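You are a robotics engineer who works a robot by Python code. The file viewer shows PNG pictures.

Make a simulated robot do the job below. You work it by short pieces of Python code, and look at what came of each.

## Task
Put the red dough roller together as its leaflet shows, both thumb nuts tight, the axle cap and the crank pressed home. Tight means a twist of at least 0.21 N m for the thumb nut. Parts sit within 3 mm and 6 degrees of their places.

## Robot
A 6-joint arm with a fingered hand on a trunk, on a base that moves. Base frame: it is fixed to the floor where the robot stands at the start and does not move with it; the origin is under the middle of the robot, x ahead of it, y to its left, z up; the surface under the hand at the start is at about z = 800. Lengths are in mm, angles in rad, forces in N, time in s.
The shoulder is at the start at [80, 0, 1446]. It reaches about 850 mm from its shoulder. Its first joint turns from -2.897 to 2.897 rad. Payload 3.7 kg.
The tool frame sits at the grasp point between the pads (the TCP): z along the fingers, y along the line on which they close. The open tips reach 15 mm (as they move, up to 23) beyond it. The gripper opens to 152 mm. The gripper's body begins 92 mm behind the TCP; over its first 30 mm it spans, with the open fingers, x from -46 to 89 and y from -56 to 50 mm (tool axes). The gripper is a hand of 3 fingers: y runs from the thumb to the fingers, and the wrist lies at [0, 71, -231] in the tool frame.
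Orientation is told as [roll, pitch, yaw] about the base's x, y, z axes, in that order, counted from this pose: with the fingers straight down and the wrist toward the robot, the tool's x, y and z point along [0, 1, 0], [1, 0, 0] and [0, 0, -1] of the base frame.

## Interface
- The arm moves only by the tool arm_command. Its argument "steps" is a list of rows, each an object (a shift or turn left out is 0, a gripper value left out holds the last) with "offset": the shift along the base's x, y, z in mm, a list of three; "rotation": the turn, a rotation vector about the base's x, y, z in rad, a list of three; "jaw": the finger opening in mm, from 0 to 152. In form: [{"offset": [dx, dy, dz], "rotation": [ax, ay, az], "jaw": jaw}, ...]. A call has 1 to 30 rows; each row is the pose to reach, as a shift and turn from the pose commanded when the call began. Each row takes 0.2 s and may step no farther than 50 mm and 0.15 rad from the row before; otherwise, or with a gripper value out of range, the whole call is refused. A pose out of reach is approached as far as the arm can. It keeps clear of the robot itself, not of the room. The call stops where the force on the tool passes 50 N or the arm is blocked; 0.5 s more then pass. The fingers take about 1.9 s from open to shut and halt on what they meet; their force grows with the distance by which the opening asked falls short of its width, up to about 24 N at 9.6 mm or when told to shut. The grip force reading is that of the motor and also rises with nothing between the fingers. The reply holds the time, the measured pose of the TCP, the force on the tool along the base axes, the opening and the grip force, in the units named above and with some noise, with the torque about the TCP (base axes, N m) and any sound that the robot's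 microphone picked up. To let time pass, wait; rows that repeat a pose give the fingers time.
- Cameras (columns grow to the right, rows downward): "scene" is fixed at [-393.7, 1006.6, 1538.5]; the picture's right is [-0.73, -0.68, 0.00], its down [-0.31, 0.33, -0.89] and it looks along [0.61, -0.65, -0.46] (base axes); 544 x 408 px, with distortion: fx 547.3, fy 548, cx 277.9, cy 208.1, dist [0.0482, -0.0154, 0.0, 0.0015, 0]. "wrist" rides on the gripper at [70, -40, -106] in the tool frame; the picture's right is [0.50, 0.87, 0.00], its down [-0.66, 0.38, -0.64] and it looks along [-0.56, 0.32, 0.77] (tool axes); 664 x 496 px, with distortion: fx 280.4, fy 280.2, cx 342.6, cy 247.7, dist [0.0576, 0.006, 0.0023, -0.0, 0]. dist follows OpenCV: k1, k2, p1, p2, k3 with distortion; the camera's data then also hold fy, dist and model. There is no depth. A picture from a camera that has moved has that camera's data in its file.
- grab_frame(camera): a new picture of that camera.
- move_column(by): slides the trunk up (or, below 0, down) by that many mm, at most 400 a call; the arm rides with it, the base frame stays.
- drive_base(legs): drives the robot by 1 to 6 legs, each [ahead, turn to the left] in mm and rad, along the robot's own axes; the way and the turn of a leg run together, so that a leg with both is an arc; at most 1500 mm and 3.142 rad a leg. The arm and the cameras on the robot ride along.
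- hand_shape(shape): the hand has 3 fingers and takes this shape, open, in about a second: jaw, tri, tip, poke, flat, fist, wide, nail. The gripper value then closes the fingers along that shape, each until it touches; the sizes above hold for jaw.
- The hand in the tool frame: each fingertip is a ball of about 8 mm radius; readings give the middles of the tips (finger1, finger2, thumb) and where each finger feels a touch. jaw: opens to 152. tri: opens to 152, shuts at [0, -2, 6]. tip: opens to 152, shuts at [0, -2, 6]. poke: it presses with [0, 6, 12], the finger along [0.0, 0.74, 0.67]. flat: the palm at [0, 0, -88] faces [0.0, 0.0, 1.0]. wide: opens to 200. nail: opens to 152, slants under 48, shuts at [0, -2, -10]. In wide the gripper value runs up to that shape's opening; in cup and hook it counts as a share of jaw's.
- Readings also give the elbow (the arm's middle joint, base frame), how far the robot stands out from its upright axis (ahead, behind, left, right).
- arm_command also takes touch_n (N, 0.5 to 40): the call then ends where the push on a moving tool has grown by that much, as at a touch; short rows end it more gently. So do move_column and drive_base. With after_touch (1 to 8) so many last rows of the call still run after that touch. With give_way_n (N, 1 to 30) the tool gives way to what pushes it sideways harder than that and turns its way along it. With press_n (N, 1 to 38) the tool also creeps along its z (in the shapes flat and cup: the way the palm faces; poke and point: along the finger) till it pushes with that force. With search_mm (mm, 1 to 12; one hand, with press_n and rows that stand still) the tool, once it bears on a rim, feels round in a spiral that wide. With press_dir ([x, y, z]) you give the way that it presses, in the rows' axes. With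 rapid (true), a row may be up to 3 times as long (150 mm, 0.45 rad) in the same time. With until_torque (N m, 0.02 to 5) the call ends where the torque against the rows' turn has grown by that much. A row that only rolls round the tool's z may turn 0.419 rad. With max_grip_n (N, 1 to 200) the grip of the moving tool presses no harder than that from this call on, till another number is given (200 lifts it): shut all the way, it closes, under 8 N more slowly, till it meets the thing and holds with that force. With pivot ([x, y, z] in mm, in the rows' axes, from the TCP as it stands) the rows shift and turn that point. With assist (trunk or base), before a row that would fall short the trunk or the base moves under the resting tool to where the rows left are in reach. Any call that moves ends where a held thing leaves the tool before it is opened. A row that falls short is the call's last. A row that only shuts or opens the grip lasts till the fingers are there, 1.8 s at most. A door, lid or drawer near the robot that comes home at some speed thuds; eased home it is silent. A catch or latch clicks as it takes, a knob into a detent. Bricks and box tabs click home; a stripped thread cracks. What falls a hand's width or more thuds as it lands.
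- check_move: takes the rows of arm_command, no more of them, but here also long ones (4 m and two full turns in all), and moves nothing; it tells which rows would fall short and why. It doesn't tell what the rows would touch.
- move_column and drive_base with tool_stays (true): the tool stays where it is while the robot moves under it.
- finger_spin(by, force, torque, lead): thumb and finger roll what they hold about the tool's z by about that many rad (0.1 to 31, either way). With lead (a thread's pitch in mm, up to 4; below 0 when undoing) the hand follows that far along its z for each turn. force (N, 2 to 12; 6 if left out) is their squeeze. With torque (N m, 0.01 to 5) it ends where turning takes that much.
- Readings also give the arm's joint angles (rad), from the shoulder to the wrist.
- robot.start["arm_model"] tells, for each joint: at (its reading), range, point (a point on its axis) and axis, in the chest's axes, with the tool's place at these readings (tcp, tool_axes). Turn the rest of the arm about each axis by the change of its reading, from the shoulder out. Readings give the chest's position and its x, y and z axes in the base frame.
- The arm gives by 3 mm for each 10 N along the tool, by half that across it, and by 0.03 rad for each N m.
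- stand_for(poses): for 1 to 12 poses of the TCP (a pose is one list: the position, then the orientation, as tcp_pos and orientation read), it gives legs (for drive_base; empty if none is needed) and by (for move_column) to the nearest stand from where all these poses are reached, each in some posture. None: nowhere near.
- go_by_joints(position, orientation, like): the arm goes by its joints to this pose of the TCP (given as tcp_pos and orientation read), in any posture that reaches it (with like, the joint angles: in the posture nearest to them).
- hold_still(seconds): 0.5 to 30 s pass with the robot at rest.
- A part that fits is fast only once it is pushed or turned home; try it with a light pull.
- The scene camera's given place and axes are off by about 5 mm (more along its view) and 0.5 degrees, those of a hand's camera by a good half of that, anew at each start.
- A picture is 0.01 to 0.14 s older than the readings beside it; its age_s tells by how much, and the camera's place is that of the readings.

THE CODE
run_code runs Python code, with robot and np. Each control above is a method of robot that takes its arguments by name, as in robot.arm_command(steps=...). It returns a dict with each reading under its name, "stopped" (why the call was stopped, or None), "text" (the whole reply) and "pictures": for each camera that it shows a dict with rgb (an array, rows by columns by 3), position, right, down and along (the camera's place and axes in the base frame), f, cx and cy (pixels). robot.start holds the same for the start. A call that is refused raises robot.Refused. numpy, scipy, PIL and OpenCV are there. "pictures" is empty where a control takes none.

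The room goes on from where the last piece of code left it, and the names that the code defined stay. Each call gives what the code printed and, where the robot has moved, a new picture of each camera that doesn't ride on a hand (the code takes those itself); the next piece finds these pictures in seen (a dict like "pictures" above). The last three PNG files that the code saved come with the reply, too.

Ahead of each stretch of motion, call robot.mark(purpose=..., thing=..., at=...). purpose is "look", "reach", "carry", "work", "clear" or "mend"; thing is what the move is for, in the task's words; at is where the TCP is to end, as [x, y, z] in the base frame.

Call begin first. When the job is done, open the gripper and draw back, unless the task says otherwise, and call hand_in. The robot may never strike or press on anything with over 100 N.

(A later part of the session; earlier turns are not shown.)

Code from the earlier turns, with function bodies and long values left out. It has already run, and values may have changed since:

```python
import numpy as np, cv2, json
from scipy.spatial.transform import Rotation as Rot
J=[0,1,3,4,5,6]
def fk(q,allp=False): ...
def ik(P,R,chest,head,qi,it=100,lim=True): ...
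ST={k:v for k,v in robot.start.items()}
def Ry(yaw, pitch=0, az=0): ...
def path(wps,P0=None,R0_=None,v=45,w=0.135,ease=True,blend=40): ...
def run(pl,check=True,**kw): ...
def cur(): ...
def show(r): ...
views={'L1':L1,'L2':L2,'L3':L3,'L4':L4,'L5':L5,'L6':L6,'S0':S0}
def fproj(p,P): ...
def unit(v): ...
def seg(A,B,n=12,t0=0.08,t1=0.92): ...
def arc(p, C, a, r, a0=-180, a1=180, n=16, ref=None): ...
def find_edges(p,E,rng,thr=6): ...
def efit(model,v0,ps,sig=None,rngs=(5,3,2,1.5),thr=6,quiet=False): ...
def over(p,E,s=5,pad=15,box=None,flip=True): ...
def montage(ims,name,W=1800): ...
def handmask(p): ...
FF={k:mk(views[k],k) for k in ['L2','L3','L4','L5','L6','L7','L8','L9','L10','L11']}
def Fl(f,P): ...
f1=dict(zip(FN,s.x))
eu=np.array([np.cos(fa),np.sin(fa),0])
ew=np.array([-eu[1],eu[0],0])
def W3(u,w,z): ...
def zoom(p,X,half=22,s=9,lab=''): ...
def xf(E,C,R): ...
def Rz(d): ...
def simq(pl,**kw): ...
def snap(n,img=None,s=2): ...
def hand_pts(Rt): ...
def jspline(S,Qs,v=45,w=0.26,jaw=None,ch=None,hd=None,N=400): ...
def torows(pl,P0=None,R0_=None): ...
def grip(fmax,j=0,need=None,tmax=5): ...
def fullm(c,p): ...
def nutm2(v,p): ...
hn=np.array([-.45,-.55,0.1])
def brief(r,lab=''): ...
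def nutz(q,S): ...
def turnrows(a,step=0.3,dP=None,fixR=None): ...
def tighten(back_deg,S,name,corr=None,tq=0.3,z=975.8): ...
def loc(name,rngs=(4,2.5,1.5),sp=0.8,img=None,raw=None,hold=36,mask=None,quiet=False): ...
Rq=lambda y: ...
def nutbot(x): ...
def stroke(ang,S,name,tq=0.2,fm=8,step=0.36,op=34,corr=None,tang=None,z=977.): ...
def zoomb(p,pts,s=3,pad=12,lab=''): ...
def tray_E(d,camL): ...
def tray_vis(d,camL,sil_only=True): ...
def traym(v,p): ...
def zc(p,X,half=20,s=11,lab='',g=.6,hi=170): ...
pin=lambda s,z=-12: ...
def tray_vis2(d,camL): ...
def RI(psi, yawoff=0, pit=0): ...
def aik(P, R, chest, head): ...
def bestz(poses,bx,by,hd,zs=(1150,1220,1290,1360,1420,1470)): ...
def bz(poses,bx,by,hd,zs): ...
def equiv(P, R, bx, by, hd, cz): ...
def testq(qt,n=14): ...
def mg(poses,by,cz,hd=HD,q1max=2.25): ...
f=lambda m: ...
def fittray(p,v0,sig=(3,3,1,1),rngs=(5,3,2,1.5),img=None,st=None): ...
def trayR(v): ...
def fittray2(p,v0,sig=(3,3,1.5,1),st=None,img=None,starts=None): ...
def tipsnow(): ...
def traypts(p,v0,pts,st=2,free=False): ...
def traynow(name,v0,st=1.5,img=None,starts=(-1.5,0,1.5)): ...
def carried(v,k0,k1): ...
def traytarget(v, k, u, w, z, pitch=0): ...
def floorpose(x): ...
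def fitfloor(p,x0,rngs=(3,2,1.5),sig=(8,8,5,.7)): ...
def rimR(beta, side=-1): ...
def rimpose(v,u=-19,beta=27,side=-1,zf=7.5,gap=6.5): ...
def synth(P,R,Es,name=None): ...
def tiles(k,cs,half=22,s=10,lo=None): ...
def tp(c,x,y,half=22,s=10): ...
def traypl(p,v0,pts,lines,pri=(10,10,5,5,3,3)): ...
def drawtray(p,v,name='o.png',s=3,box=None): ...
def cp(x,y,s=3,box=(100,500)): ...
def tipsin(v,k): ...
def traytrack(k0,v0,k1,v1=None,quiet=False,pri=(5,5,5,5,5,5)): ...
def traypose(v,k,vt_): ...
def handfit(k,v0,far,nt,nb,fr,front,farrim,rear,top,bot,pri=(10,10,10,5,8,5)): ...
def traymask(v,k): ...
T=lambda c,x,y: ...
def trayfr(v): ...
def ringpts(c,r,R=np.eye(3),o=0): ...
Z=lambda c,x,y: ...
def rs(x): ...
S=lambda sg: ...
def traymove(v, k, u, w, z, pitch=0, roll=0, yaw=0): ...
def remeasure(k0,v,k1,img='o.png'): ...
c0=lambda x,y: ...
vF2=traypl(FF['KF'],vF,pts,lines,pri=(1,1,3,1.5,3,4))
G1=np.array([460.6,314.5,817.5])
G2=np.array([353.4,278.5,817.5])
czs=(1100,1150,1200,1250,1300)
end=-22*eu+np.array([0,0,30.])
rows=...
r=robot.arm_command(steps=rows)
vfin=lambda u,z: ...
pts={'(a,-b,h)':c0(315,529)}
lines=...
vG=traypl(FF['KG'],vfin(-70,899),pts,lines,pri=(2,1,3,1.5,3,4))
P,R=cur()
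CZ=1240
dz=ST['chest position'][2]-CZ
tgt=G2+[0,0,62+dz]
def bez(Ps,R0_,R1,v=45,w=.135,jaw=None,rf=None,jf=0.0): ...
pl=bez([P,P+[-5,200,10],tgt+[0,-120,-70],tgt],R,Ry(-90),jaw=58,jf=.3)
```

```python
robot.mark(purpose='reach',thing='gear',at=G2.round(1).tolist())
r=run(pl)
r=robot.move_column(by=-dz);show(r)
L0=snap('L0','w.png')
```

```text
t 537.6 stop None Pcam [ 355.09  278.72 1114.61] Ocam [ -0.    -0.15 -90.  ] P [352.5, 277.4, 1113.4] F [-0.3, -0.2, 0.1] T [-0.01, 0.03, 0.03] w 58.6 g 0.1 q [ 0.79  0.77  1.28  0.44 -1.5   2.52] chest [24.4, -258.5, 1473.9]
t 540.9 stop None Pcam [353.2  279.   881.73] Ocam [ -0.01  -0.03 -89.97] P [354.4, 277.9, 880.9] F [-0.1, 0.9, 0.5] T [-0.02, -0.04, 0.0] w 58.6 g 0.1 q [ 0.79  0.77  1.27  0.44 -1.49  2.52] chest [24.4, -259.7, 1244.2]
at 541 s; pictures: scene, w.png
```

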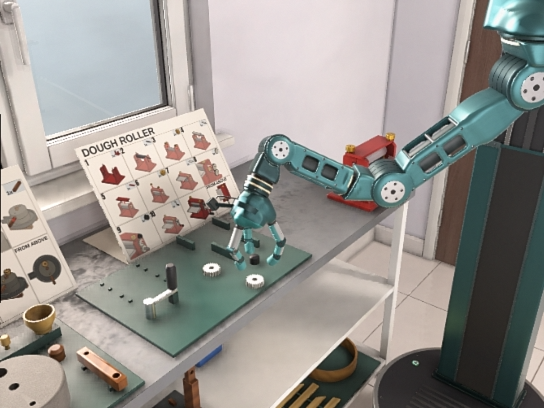

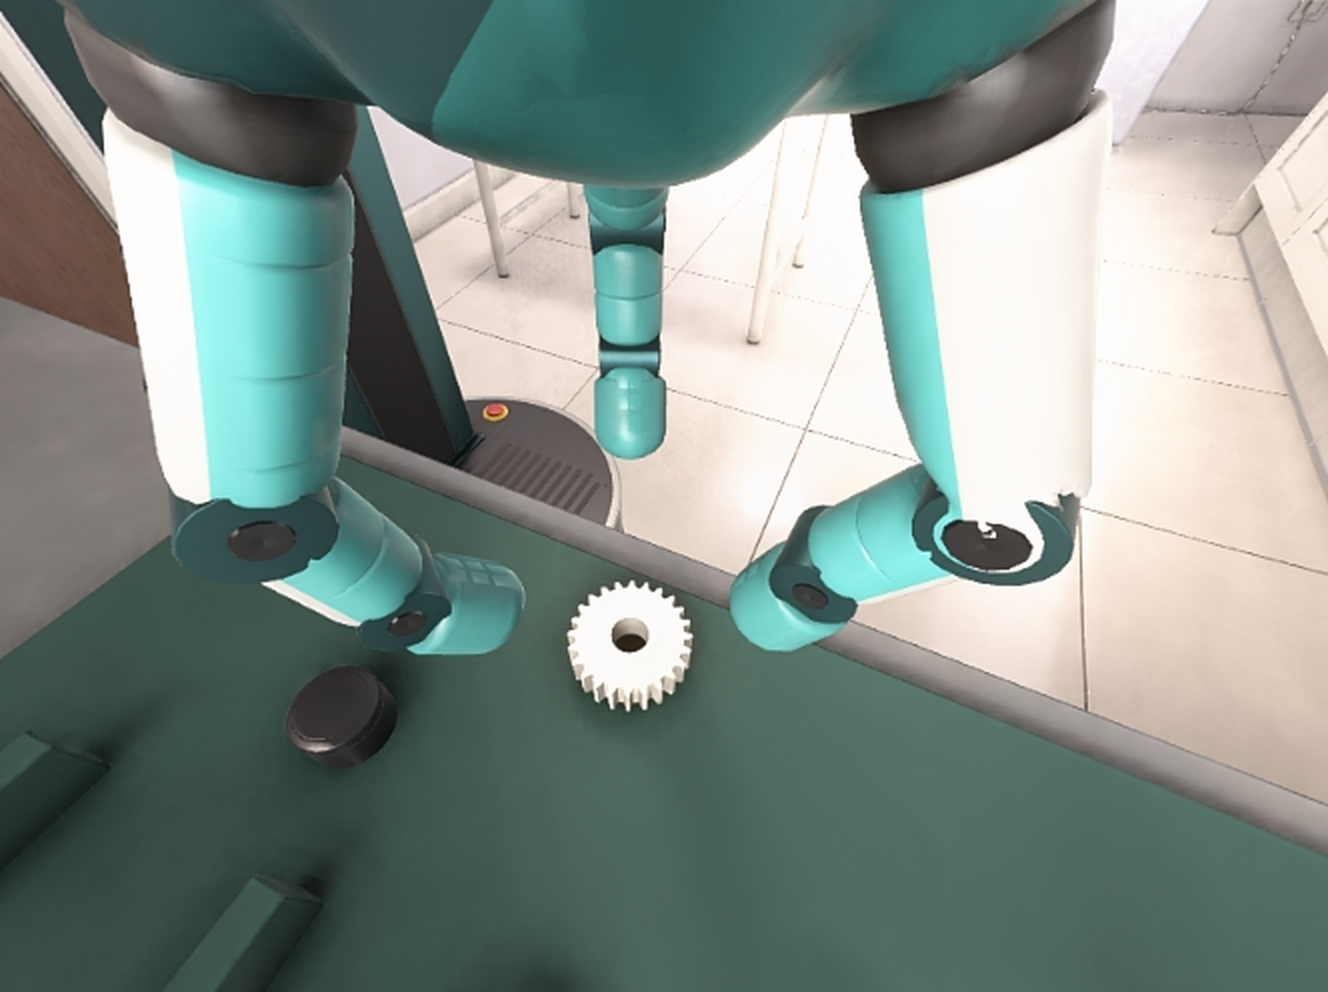

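```python
def rect(p,C,ex,ey,half=28,s=14):
    g=(np.arange(2*half*s)+.5)/s-half;X=np.array(C)+g[None,:,None]*np.array(ex)-g[:,None,None]*np.array(ey)
    uv=fproj(p,X.reshape(-1,3)).reshape(len(g),len(g),2).astype(np.float32);return cv2.remap(p['rgb'],uv[...,0],uv[...,1],cv2.INTER_CUBIC)
im=rect(L0,[353.4,278.5,820.6],[1,0,0],[0,1,0]);
for rr in(6.2,20.7,17.2): cv2.circle(im,(392,392),int(rr*14),(255,0,0),1)
montage([im,zoom(L0,[353.4,278.5,817],half=40,s=10)],'m.png')
```

```text
at 541 s; pictures: m.png
```

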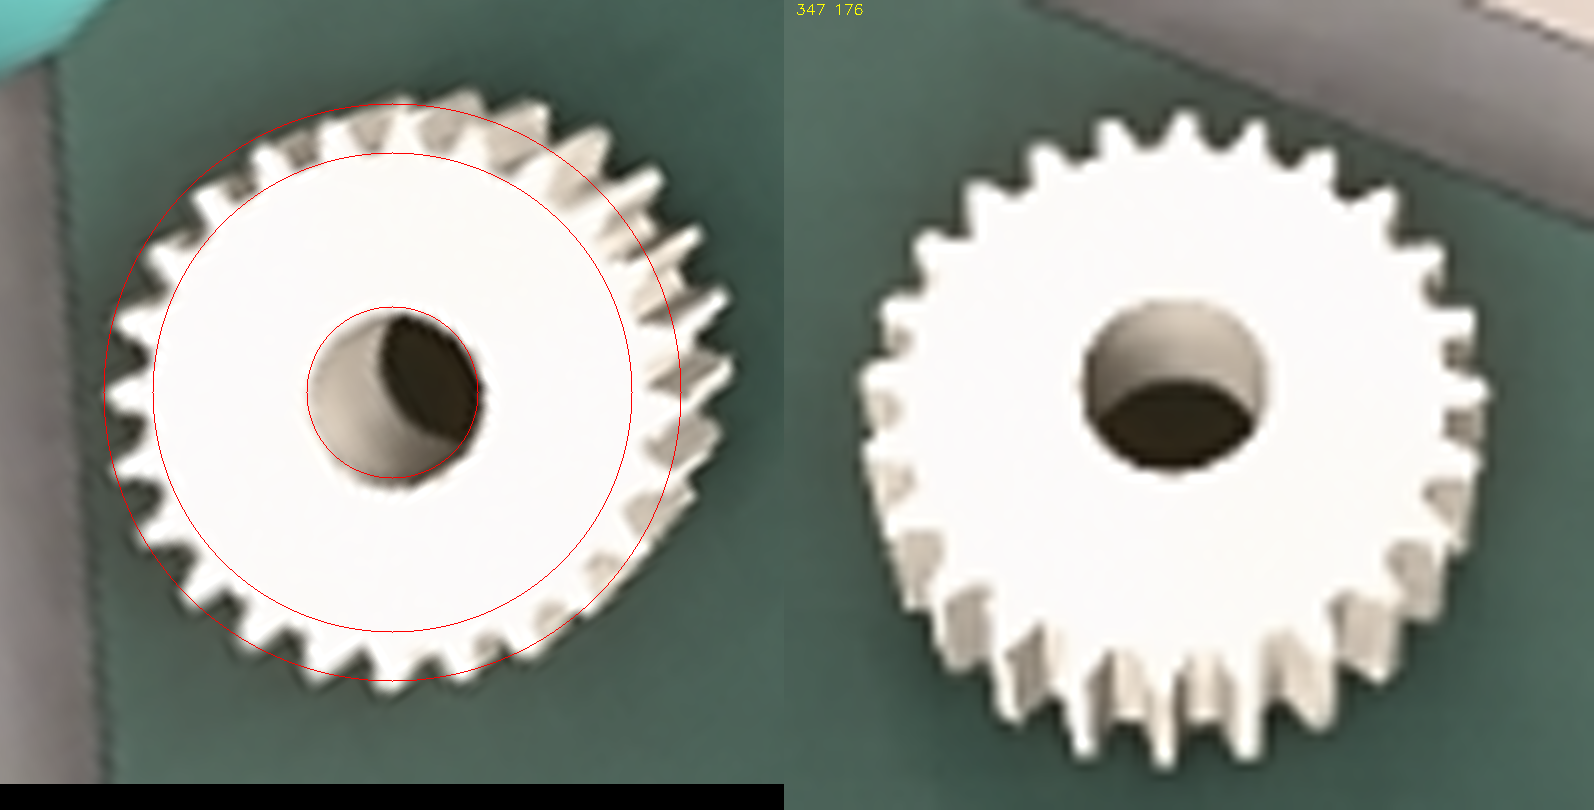

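```python
for psi in(165,180,195,210):
    print(psi,[(by,[f(mg([(W3(0,-104,885.3),RI(psi)),(W3(0,-175,885.3),RI(psi))],by,cz)) for cz in(1190,1240)]) for by in(-520,-560,-600,-650)])
G2=np.array([353.7,277.9,817.5]);Rg=Ry(-82.5)
P,R=cur();tg=np.r_[G2[:2],830]-Rg@hn
pl=path([(tg,Rg,56)],v=22);r=run(pl)
L1=snap('L1','w.png')
im=rect(L1,[353.7,277.9,820.6],[1,0,0],[0,1,0]);
for rr in(6.2,20.7,17.2): cv2.circle(im,(392,392),int(rr*14),(255,0,0),1)
montage([im],'m.png');print(L1['tool'][0]+L1['tool'][1]@hn,ST['fingertips'])
```

```text
165 [(-520, ['0.08', '  . ']), (-560, ['0.15', '0.03']), (-600, ['0.23', '0.10']), (-650, ['0.34', '0.16'])]
180 [(-520, ['  . ', '  . ']), (-560, ['  . ', '  . ']), (-600, ['0.00', '  . ']), (-650, ['0.05', '  . '])]
195 [(-520, ['0.03', '0.08']), (-560, ['0.00', '0.15']), (-600, ['  . ', '0.19']), (-650, ['  . ', '0.19'])]
210 [(-520, ['0.09', '  . ']), (-560, ['0.16', '0.16']), (-600, ['0.24', '0.24']), (-650, ['0.31', '0.34'])]
t 542.1 stop None Pcam [354.93 278.38 830.34] Ocam [  0.14  -0.01 -82.47] P [354.1, 276.4, 830.2] F [0.0, 0.4, -0.6] T [-0.02, -0.03, 0.01] w 56.0 g 0.0 q [ 0.8   0.74  1.13  0.52 -1.4   2.31] chest [24.4, -259.6, 1244.1]
[354.41 278.87 830.24] [[31.1, 17.7, 5.6], [-30.7, 17.2, 5.6], [0.2, -35.3, 6.0]]
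at 542 s; pictures: scene, w.png, m.png
```

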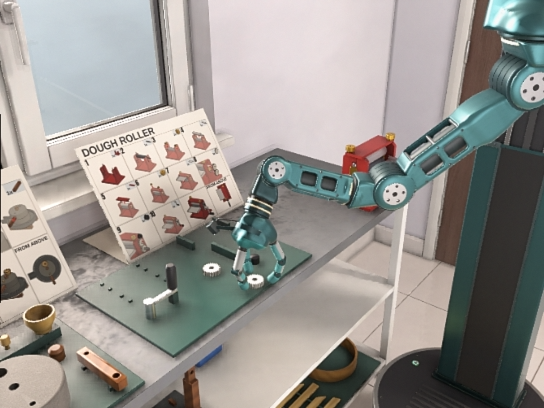

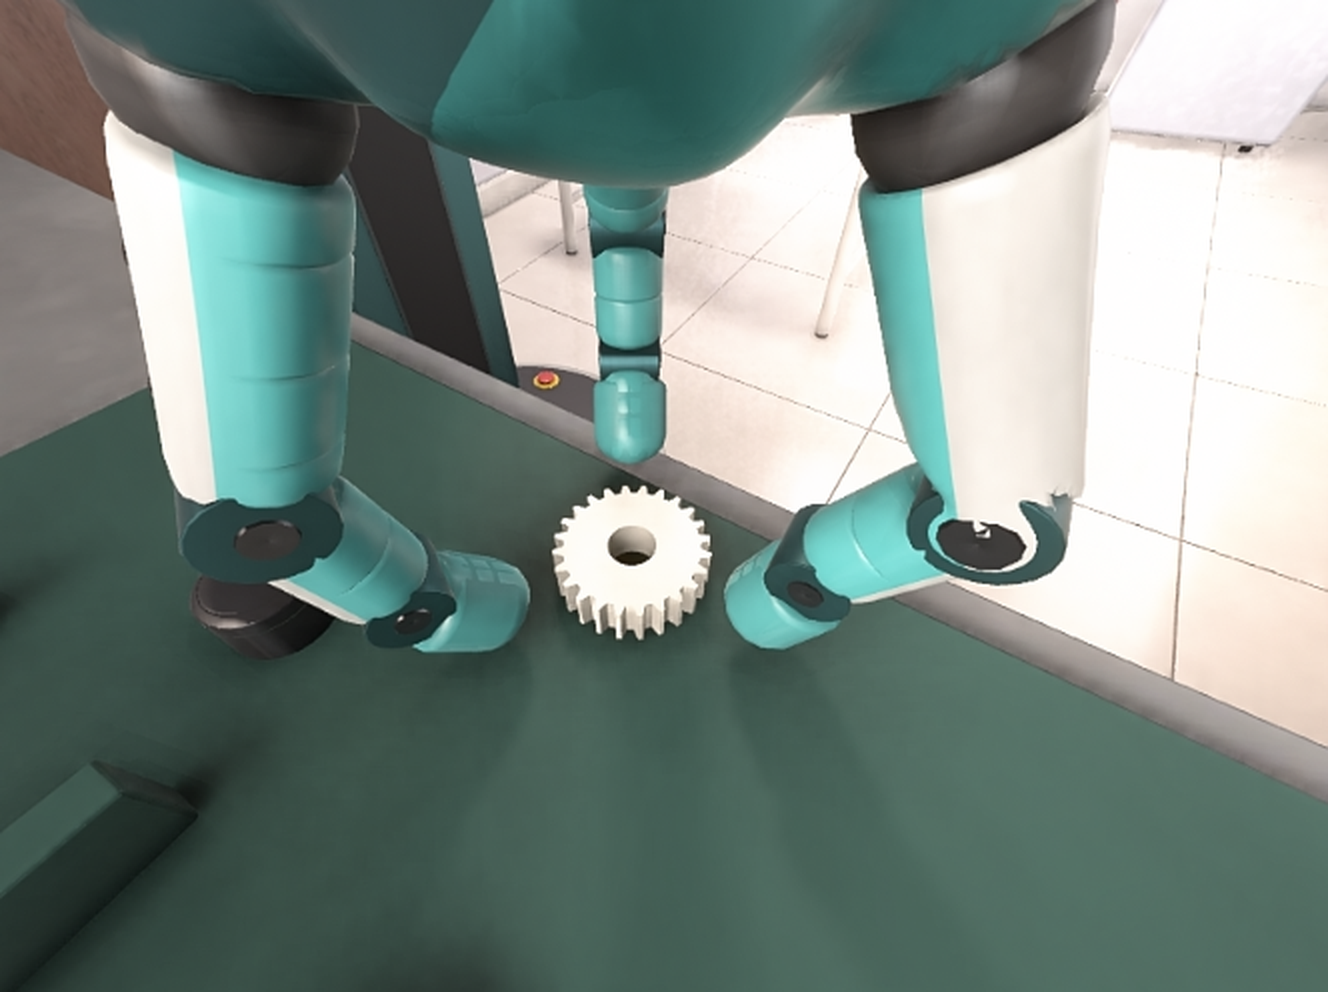

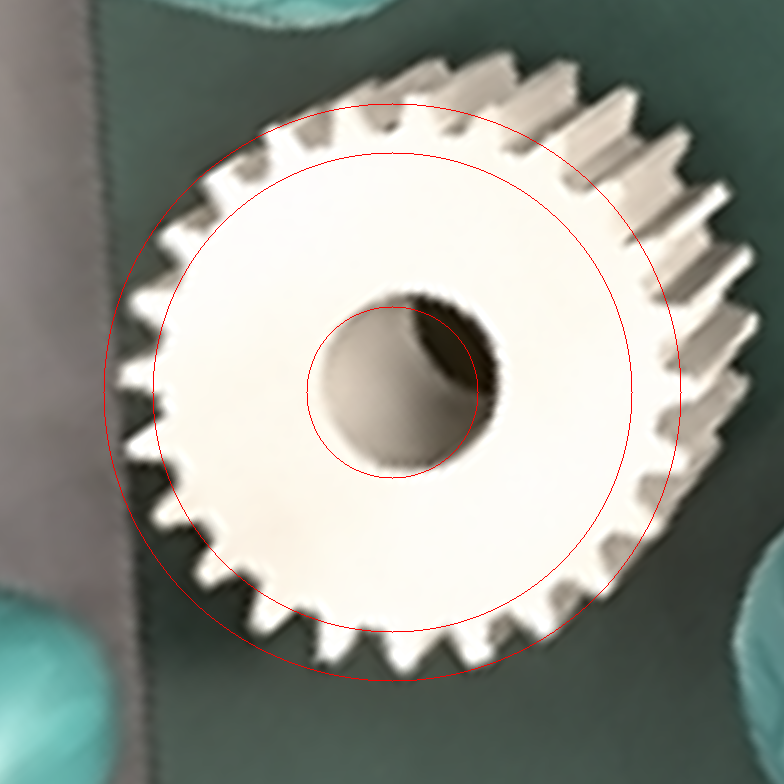

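```python
r=robot.arm_command(steps=[{'offset':[0.4,-0.2,-z],'jaw':50} for z in(3,5.5,7,8.5)],touch_n=2.5);show(r)
r=grip(12)
L2=snap('L2','w.png');print(ST.get('touch'))
```

```text
t 543.4 stop stopped in row 4: the force on the tool changed by as much as was asked; the commanded pose now lies on the row's line, as far along as the tool got Pcam [355.47 277.73 823.32] Ocam [  0.12   0.04 -82.61] P [354.6, 275.9, 822.5] F [0.8, 0.1, 2.4] T [-0.04, 0.02, -0.01] w 50.2 g 0.3 q [ 0.8   0.74  1.11  0.52 -1.37  2.3 ] chest [24.3, -259.8, 1244.1]
   > touch: [[28.1, 17.3, 17.1], [-27.5, 16.6, 16.2], -]
   > stopped in row 4: the force on the tool changed by as much as was asked; the commanded pose now lies on the row's line, as far along as the tool got
t 544.1 stop None Pcam [354.97 275.47 824.09] Ocam [  0.2   -0.05 -82.69] P [354.5, 275.7, 825.2] F [1.0, -0.8, 3.3] T [-0.01, -0.1, 0.0] w 35.3 g 0.0 q [ 0.8   0.74  1.11  0.52 -1.38  2.3 ] chest [24.7, -260.7, 1244.4]
   > mean force: [0.31, -0.07, 2.86]
   > touch: [[23.4, 15.0, 16.9], -, -]
tips [[25.2, 15.3, 6.9], [-23.6, 14.3, 7.5], [0.1, -26.5, 5.5]]
t 544.6 stop None Pcam [355.01 275.62 823.73] Ocam [  0.27  -0.09 -82.69] P [354.7, 275.8, 824.9] F [0.6, -1.8, 3.3] T [0.01, -0.07, 0.01] w 30.2 g 12.1 q [ 0.8   0.74  1.11  0.52 -1.38  2.3 ] chest [24.8, -260.4, 1244.3]
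   > mean force: [1.42, -1.16, 3.92]
   > touch: [[19.0, 10.8, 7.4], [-17.5, 10.6, 8.5], [-0.3, -16.0, 6.1]]
[[19.0, 10.8, 7.4], [-17.5, 10.6, 8.5], [-0.3, -16.0, 6.1]]
at 545 s; pictures: scene, w.png
```

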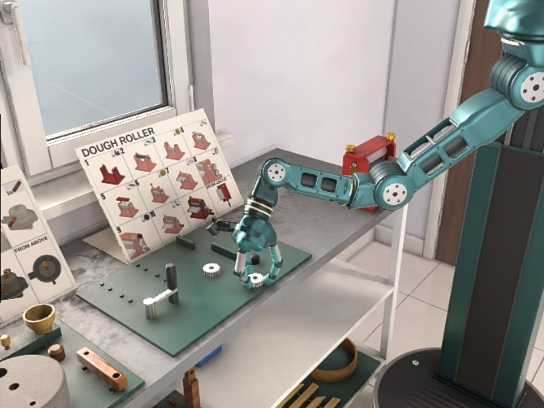

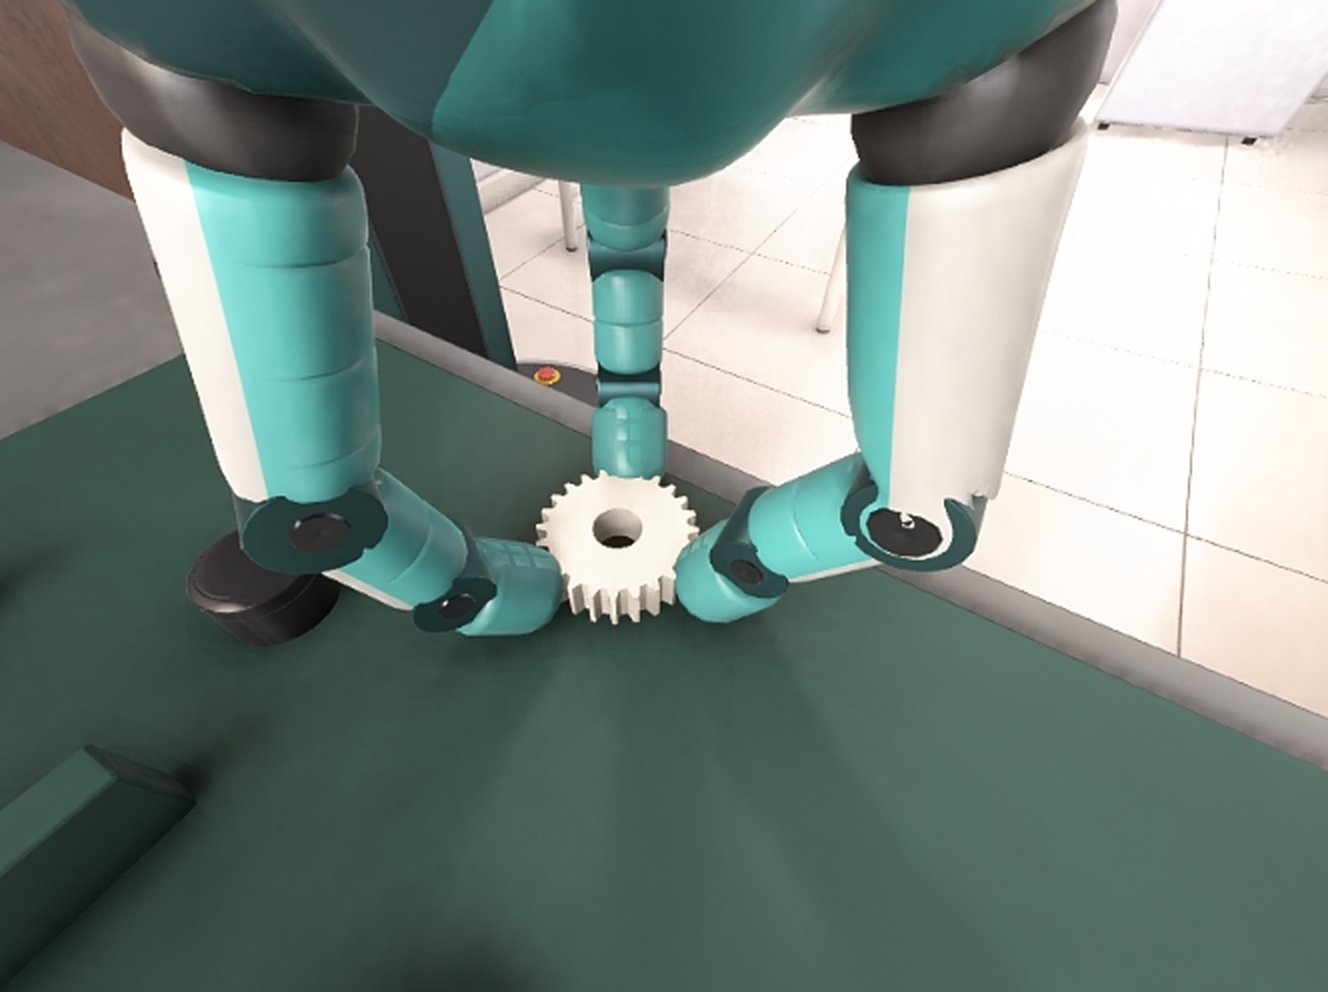

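```python
BY=-610;chI=np.array([-0.0734*BY+5,BY,1244.]);hd=ST['robot x, y, heading'][2];print(ST['robot x, y, heading'])
def allik(P,R,chest,head):
    Z=Rz(np.degrees(head));Wr=Z.T@(P+R@[0,71,-231]-chest)-[80,0,0];az=np.arctan2(Wr[1],Wr[0]);out=[]
    for q5 in(-2.4,-1.2,0,1.2,2.4):
        for q6 in(-1.4,.6):
            for q7 in(-2.2,0,2.2):
                q,ep,er=ik(P,R,chest,head,[-az,.7,0,1.0,q5,q6,q7],it=40)
                if ep<.3 and er<.003 and not any(np.abs(q-o).max()<.05 for o in out): out.append(q)
    return out
for psi in(210,150):
  for w,z in((-104,885.3),(-175,885.3),(-175,1110)):
    print(psi,w,z,[q[J].round(2) for q in allik(W3(0,w,z),RI(psi),chI,hd)])
```

```text
[23.3, -260.4, 1.643]
210 -104 885.3 [array([ 1.94,  0.3 ,  1.1 ,  1.94, -1.38,  2.48])]
210 -175 885.3 [array([ 2.1 ,  0.42,  0.91,  1.91, -1.55,  2.46])]
210 -175 1110 [array([ 2.1 ,  0.46,  1.72,  1.79, -1.3 , -2.99])]
150 -104 885.3 [array([ 1.94,  0.26,  1.43,  1.21, -1.36, -2.52])]
150 -175 885.3 [array([ 2.1 ,  0.36,  1.28,  1.24, -1.5 , -2.62])]
150 -175 1110 [array([ 2.1 ,  0.57,  1.83,  1.27, -1.74, -1.9 ])]
at 545 s; pictures: none, as the robot has not moved
```

```python
BOX={'frame':([-42,-96,800],[42,96,978]),'tray':([-116,-74,892],[-25,74,912]),'plate':([-73,-109,800],[73,109,816]),'table':([-97,-139,760],[600,1500,809]),'axles':([-6,-139,879],[6,-90,930])}
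def armsph(q,chest,head,Rt=27):
    Z=Rz(np.degrees(head));p,r,pts,axs=fk(np.array(q,float),True);pts=pts@Z.T+chest;p=Z@p+chest;r=Z@r
    S=[np.r_[pts[1]*(1-t)+pts[2]*t,65] for t in np.linspace(0,1,8)]+[np.r_[pts[2]*(1-t)+pts[4]*t,60-10*t] for t in np.linspace(0,1,10)]
    H=hand_pts(Rt);S=np.vstack([S,np.c_[p+H[:,:3]@r.T,H[:,3]],np.r_[p+6*r[:,2],22][None]]);return S
def clr(q,chest,head,extra=None,Rt=27):
    S=armsph(q,chest,head,Rt)
    if extra is not None:
        Z=Rz(np.degrees(head));p,r=fk(np.array(q,float));S=np.vstack([S,np.c_[Z@p+chest+extra[:,:3]@(Z@r).T,extra[:,3]]])
    L=Fl(f1,S[:,:3]);out={}
    for n,(lo,hi) in BOX.items():
        d=np.linalg.norm(np.maximum(np.maximum(np.array(lo)-L,L-np.array(hi)),0),axis=1)-S[:,3];out[n]=(int(d.min()),int(d.argmin()))
    return out
def clrpath(Qs,chs,head,**kw):
    chs=chs if np.ndim(chs)==2 else [chs]*len(Qs);o=[clr(q,c,head,**kw) for q,c in zip(Qs,chs)]
    print({n:min((x[n][0],i,x[n][1]) for i,x in enumerate(o)) for n in BOX})
q7=lambda q:np.insert(np.array(q,float),2,0)
ch=np.array(ST['chest position']);qn=np.array(ST['joint angles']);P,R=cur()
qI=allik(W3(0,-178,885.3),RI(210),chI,hd)[0]
qC=q7([2.05,0.58,1.78,1.6,-1.45,2.65])
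Z_=Rz(np.degrees(hd));p,r=fk(qC);print('carry tcp in frame at insertion base',Fl(f1,Z_@p+chI)[0],'z axis',(Z_@r)[:,2])
qU=ik(P+[0,0,70],R,ch,hd,qn)[0];qn=ik(P,R,ch,hd,qn)[0]
qM=q7([1.25,0.62,1.75,0.9,-1.6,2.45])
pl=jspline([0,.13,.6,1],[qn,qU,qM,qC],v=45,w=.135);print(len(pl));o=simq(pl);clrpath([x[0] for x in o[3:]],ch,hd)
print([p[0].round().tolist() for p in pl[::2]])
clrpath([qC]*12,[ch+(chI-ch)*t for t in np.linspace(0,1,12)],hd)
pl2=jspline([0,1],[qC,qI],v=45,w=.135,ch=chI);o2=simq(pl2,q=qC,chest=chI);clrpath([x[0] for x in o2],chI,hd);print([Fl(f1,p[0])[0].round().tolist() for p in pl2])
```

```text
carry tcp in frame at insertion base [  51.67 -181.36 1072.79] z axis [ 0.21  0.82 -0.53]
15
max err 0.0 qmin [ 0.8   0.58  1.14  0.5  -1.6   2.33] qmax [ 2.05  0.8   1.78  1.6  -1.42  2.65] elbow zmin [ 218. -266.  978.]
{'frame': (47, 7, 12), 'tray': (54, 8, 7), 'plate': (146, 7, 7), 'table': (99, 0, 81), 'axles': (147, 11, 14)}
[[356.0, 276.0, 840.0], [361.0, 276.0, 911.0], [405.0, 216.0, 950.0], [440.0, 139.0, 965.0], [471.0, 61.0, 987.0], [489.0, -17.0, 1019.0], [493.0, -95.0, 1055.0], [490.0, -131.0, 1073.0]]
{'frame': (68, 0, 13), 'tray': (66, 0, 9), 'plate': (160, 0, 7), 'table': (149, 0, 7), 'axles': (125, 8, 81)}
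max err 0.0 qmin [ 2.05  0.43  0.9   1.62 -1.56  2.46] qmax [ 2.1   0.57  1.74  1.91 -1.46  2.64] elbow zmin [ 199. -607.  948.]
{'frame': (53, 8, 81), 'tray': (79, 8, 81), 'plate': (67, 8, 18), 'table': (50, 8, 19), 'axles': (10, 8, 81)}
[[52.0, -182.0, 1062.0], [51.0, -184.0, 1042.0], [48.0, -186.0, 1012.0], [42.0, -186.0, 984.0], [34.0, -185.0, 957.0], [24.0, -184.0, 932.0], [13.0, -181.0, 907.0], [4.0, -179.0, 892.0], [-0.0, -178.0, 885.0]]
at 545 s; pictures: none, as the robot has not moved
```

```python
robot.mark(purpose='carry',thing='gear',at=W3(0,-106,885.3).round(1).tolist())
r=run(pl)
L3=snap('L3','w.png');print(ST['fingertips'])
if r and not r['stopped'] and r['grip_force']>8 and r['gripper_width']>25:
    r=robot.drive_base(legs=[[-350,-0.012]]);show(r);print(r['robot x, y, heading'])
    L4=snap('L4','w2.png')
```

```text
t 548.1 stop None Pcam [ 488.09 -130.15 1073.82] Ocam [ -29.05   53.12 -138.73] P [487.8, -131.1, 1072.8] F [0.1, -0.7, -1.4] T [0.03, 0.02, -0.02] w 31.0 g 12.3 q [ 2.05  0.58  1.78  1.61 -1.45  2.65] chest [24.5, -259.7, 1244.1]
   > touch: [[18.1, 10.4, 6.5], [-16.4, 10.0, 5.8], [0.5, -16.0, 6.1]]
[[23.3, 13.0, 5.9], [-20.7, 12.3, 5.9], [-0.3, -22.0, 5.8]]
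t 550.6 stop None Pcam [ 512.44 -487.69 1072.61] Ocam [ -28.81   53.03 -139.51] P [512.4, -490.5, 1072.9] F [-1.4, 0.6, 0.2] T [0.01, -0.01, -0.01] w 31.0 g 11.8 q [ 2.05  0.58  1.78  1.61 -1.45  2.65] chest [46.6, -609.4, 1244.7]
   > touch: [[17.9, 10.2, 6.3], [-16.0, 10.3, 6.0], [0.5, -16.3, 6.8]]
[50.2, -607.7, 1.631]
at 551 s; pictures: scene, w.png, w2.png
```

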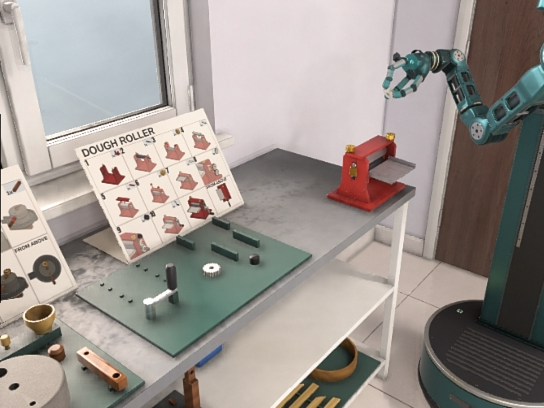

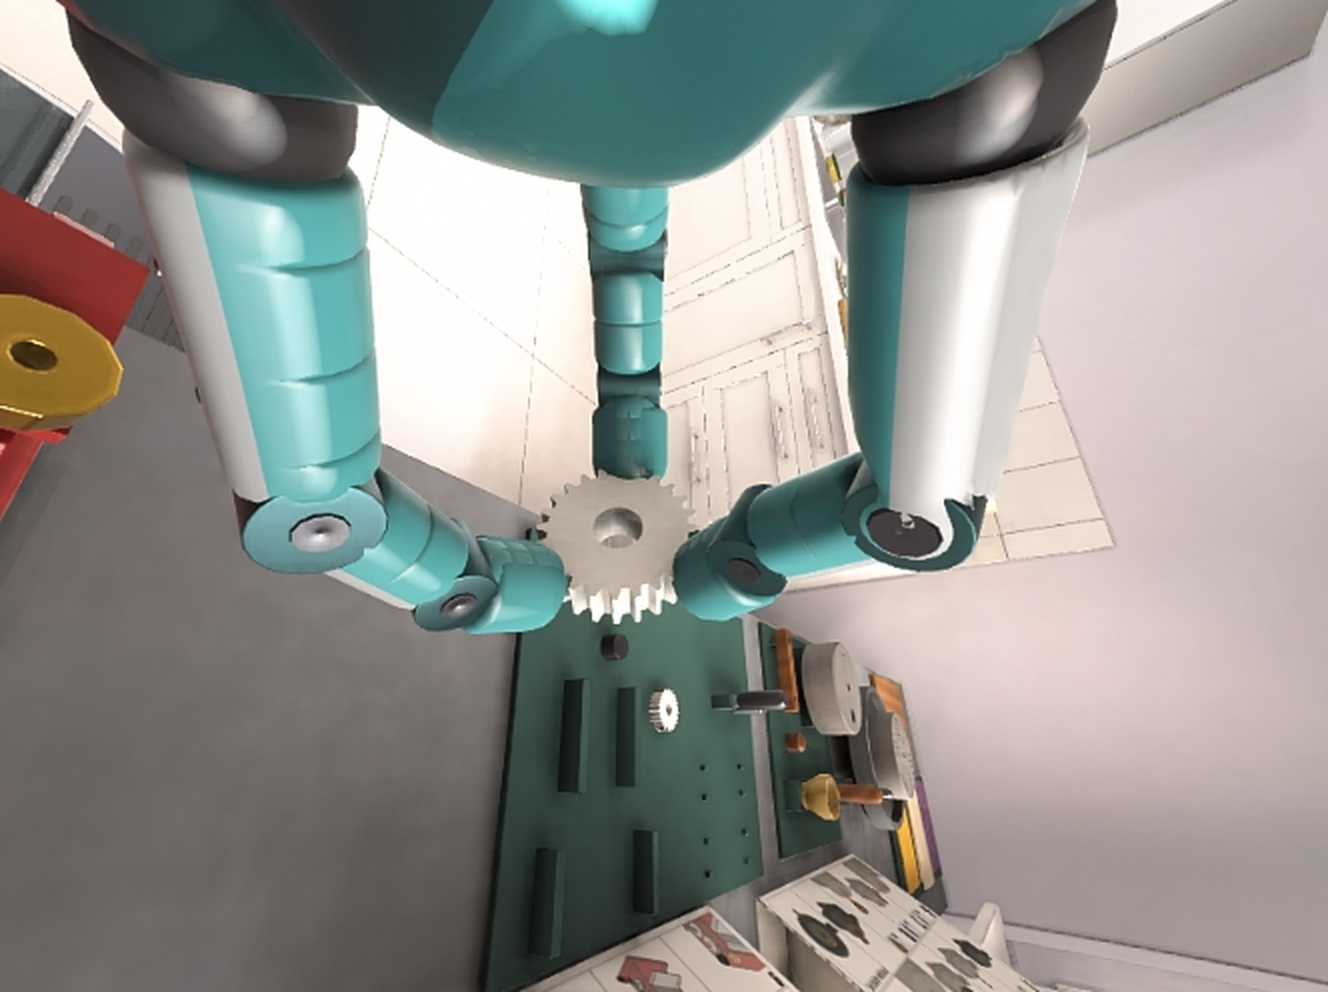

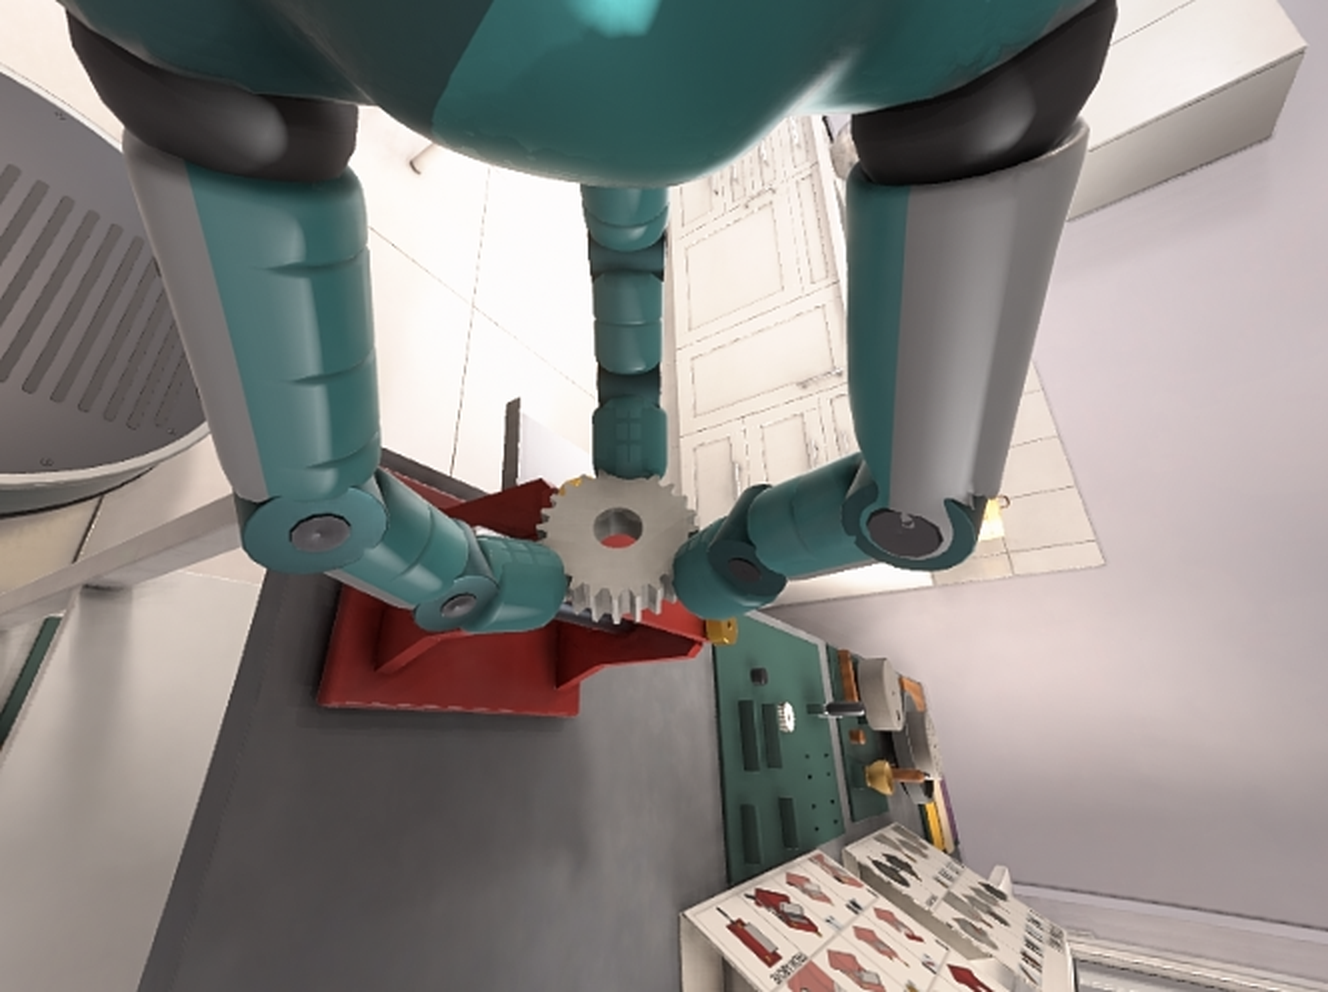

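```python
def gearR(v):  # axis ~ +z of given basis, phase v[5] deg
    return Rot.from_rotvec(np.radians([v[3],v[4],0])).as_matrix()@Rz(v[5])
def gear_local(d):
    rt,rr,wt,wr,rh,th_=d;E=[]
    for k in range(24):
        Rk=Rz(15*k)
        for s in(1,-1): E.append(xf(seg((rr,s*wr/2,0),(rt,s*wt/2,0),2,.3,.7),np.zeros(3),Rk))
        E.append(xf(seg((rr+0,-.3,0),(rr+0,.3,0),1,.5,.5),np.zeros(3),Rz(15*k+7.5)))
    return np.vstack(E)
def gear_E(v,d,p,B=np.eye(3),O=np.zeros(3),sel=None):
    # outer face centre v[:3] in basis B (origin O); body extends along +z of the gear by thickness
    R=B@gearR(v);C=O+B@v[:3];F=gear_local(d);rt,rr,wt,wr,rh,th_=d
    top=xf(F,C,R);bot=xf(F,C+R[:,2]*th_,R)
    tipe=np.vstack([xf(seg((rt,0,0),(rt,0,th_),3,.2,.8),C,R@Rz(15*k)) for k in range(24)])
    E=np.vstack([top,arc(p,C,R[:,2],rh,-180,180,24),arc(p,C+R[:,2]*th_,R[:,2],rh,150,210,7),bot])
    if sel is None:
        c=unit(np.cross(np.cross(R[:,2],p['position']-C),R[:,2]));a=((top[:,:3]-C)@c)/19
        sel=np.r_[a<.1,np.ones(31,bool),(a>.75)&(np.arange(len(a))%5!=4)]
        return sel
    return E[sel]
def fitgear(p,v0,d,B=np.eye(3),O=np.zeros(3),sig=(2,2,2,1,1,5),img=None,starts=(-1,0,1),phs=(0,),hm=True):
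    p=dict(p);p['mask']=cv2.dilate(handmask(p),np.ones((3,3),np.uint8)) if hm else None;res=[]
    dv=unit(B.T@(O+B@np.array(v0[:3])-p['position']))
    for s in starts:
      for ph in phs:
        v1=np.array(v0,float)+np.r_[dv*s,0,0,ph];sel=gear_E(v1,d,p,B,O);m=lambda v,p:gear_E(v,d,p,B,O,sel)
        v=efit(m,v1,[p],sig,rngs=(2.5,1.5,1,1),quiet=True);E=m(v,p);uv,n,ok=find_edges(p,E,1,5);dd=np.abs(((uv-fproj(p,E[:,:3]))*n).sum(1));res.append((np.mean(np.where(ok,np.minimum(dd,.7),.7)),v,E))
    res.sort(key=lambda x:x[0])
    for c,v,_ in res[:3]: print('  %.3f'%c,v)
    if img is not None: img.append(over(p,res[0][2],s=8,pad=8))
    return res[0][1]
gd=np.array([20.7,17.2,1.0,3.0,6.2,12.0]);BD=np.diag([1.,-1,-1]);ims=[]
# shape on the two views of the lying gear
for k,c in(('L0',(353.7,277.9)),('L1',(354.9,278.7))):
    p=FF[k];v0=np.array([0,0,0,0,0,0.]);O=np.array([*c,820.6]);sel=gear_E(v0,gd,p,BD,O)
    m=lambda x,p:gear_E(np.r_[x[0],x[1],0,0,0,x[2]],np.r_[x[3]+3.5,x[3],x[4],x[5],x[6],x[7]],p,BD,O,sel)
    x=efit(m,[0,0,0,17.2,1,3,6.2,12],[dict(p,mask=None)],[2,2,5,.5,.5,.5,.5,1],rngs=(1.5,1,1));ims.append(over(p,m(x,p),s=9,pad=8))
montage(ims,'m.png')
```

```text
fit [ 0.07  0.09  1.56 17.99  0.54  3.13  6.17 11.51] 
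  sd [0.04 0.03 0.09 0.07 0.15 0.16 0.04 0.18] n 117 med px 0.09 inl 0.97
fit [ 0.13  0.1   1.54 17.95  0.8   3.11  6.29 11.89] 
  sd [0.03 0.03 0.07 0.06 0.13 0.13 0.04 0.12] n 117 med px 0.10 inl 0.97
at 551 s; pictures: m.png
```

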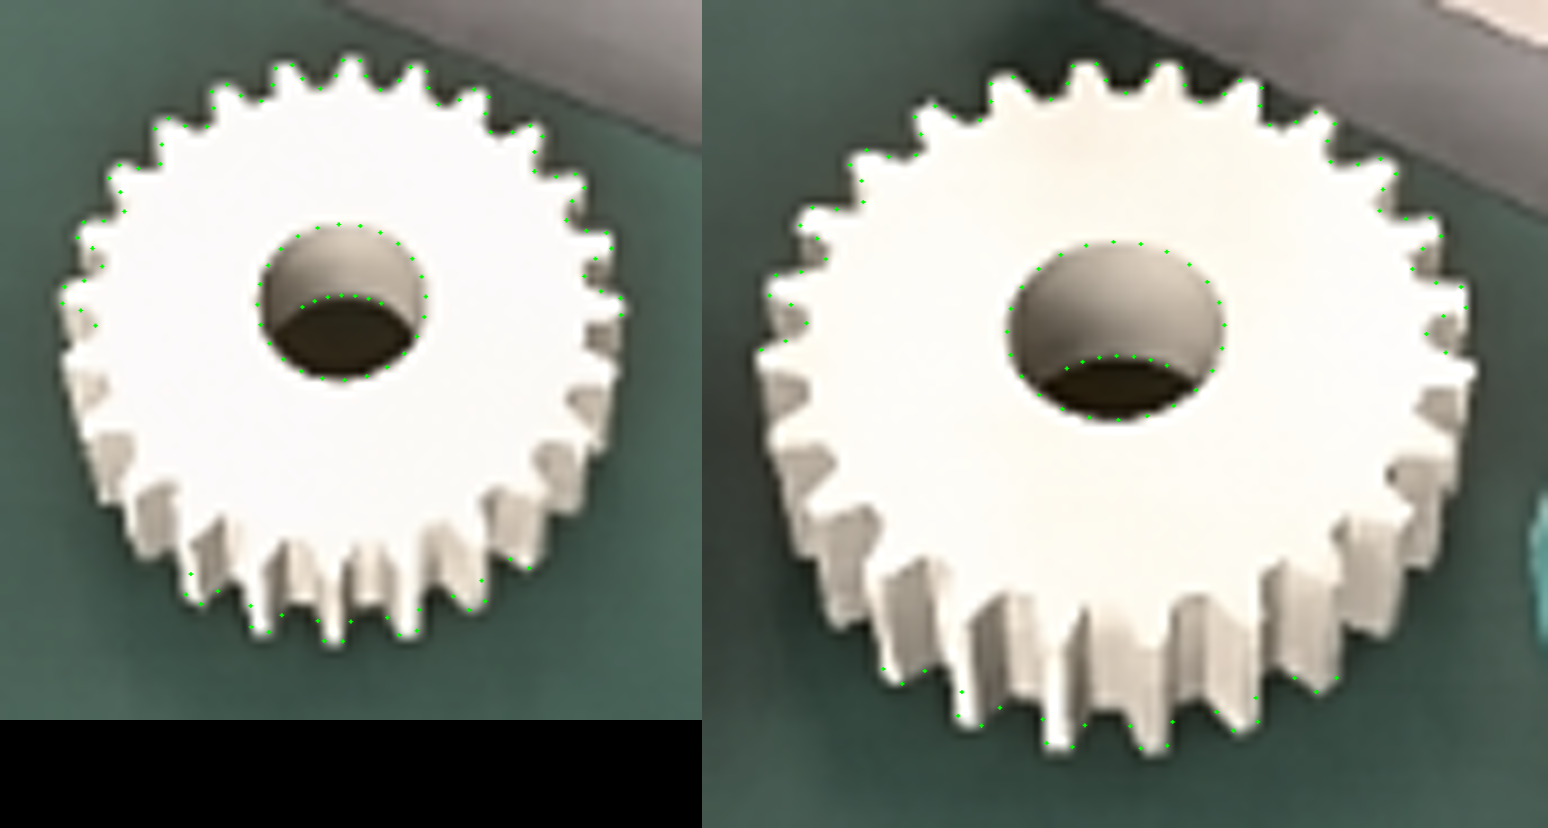

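```python
gd=np.array([21.45,17.95,0.75,3.1,6.27,11.9]);ims=[];VG={}
for k in('L2','L3','L4'):
    p=FF[k];P,R=p['tool'];print(k)
    VG[k]=fitgear(p,[0.6,1.8,3.4,0,0,7.5],gd if k=='L2' else gd-[.2,.2,.2,.2,0,0],R,P,img=ims,phs=(-3,0,3))
montage(ims,'m.png',2200)
```

```text
L2
  0.263 [ 0.99  3.4   3.7  -0.08  0.04  1.49]
  0.470 [ 1.23  2.23  2.36 -1.62  2.08 13.71]
  0.499 [ 2.9   2.11  0.67 -0.02  0.03  9.56]
L3
  0.240 [ 1.78  2.74  2.11 -0.81 -0.13 15.25]
  0.240 [ 1.75  2.76  2.16 -0.77 -0.13 15.27]
  0.240 [ 1.75  2.76  2.16 -0.74 -0.2   0.33]
L4
  0.247 [ 1.69  2.79  2.25 -0.77 -0.16  0.3 ]
  0.247 [ 1.64  2.82  2.34 -0.85 -0.16  0.24]
  0.247 [ 1.65  2.81  2.32 -0.78 -0.21  0.3 ]
at 551 s; pictures: m.png
```

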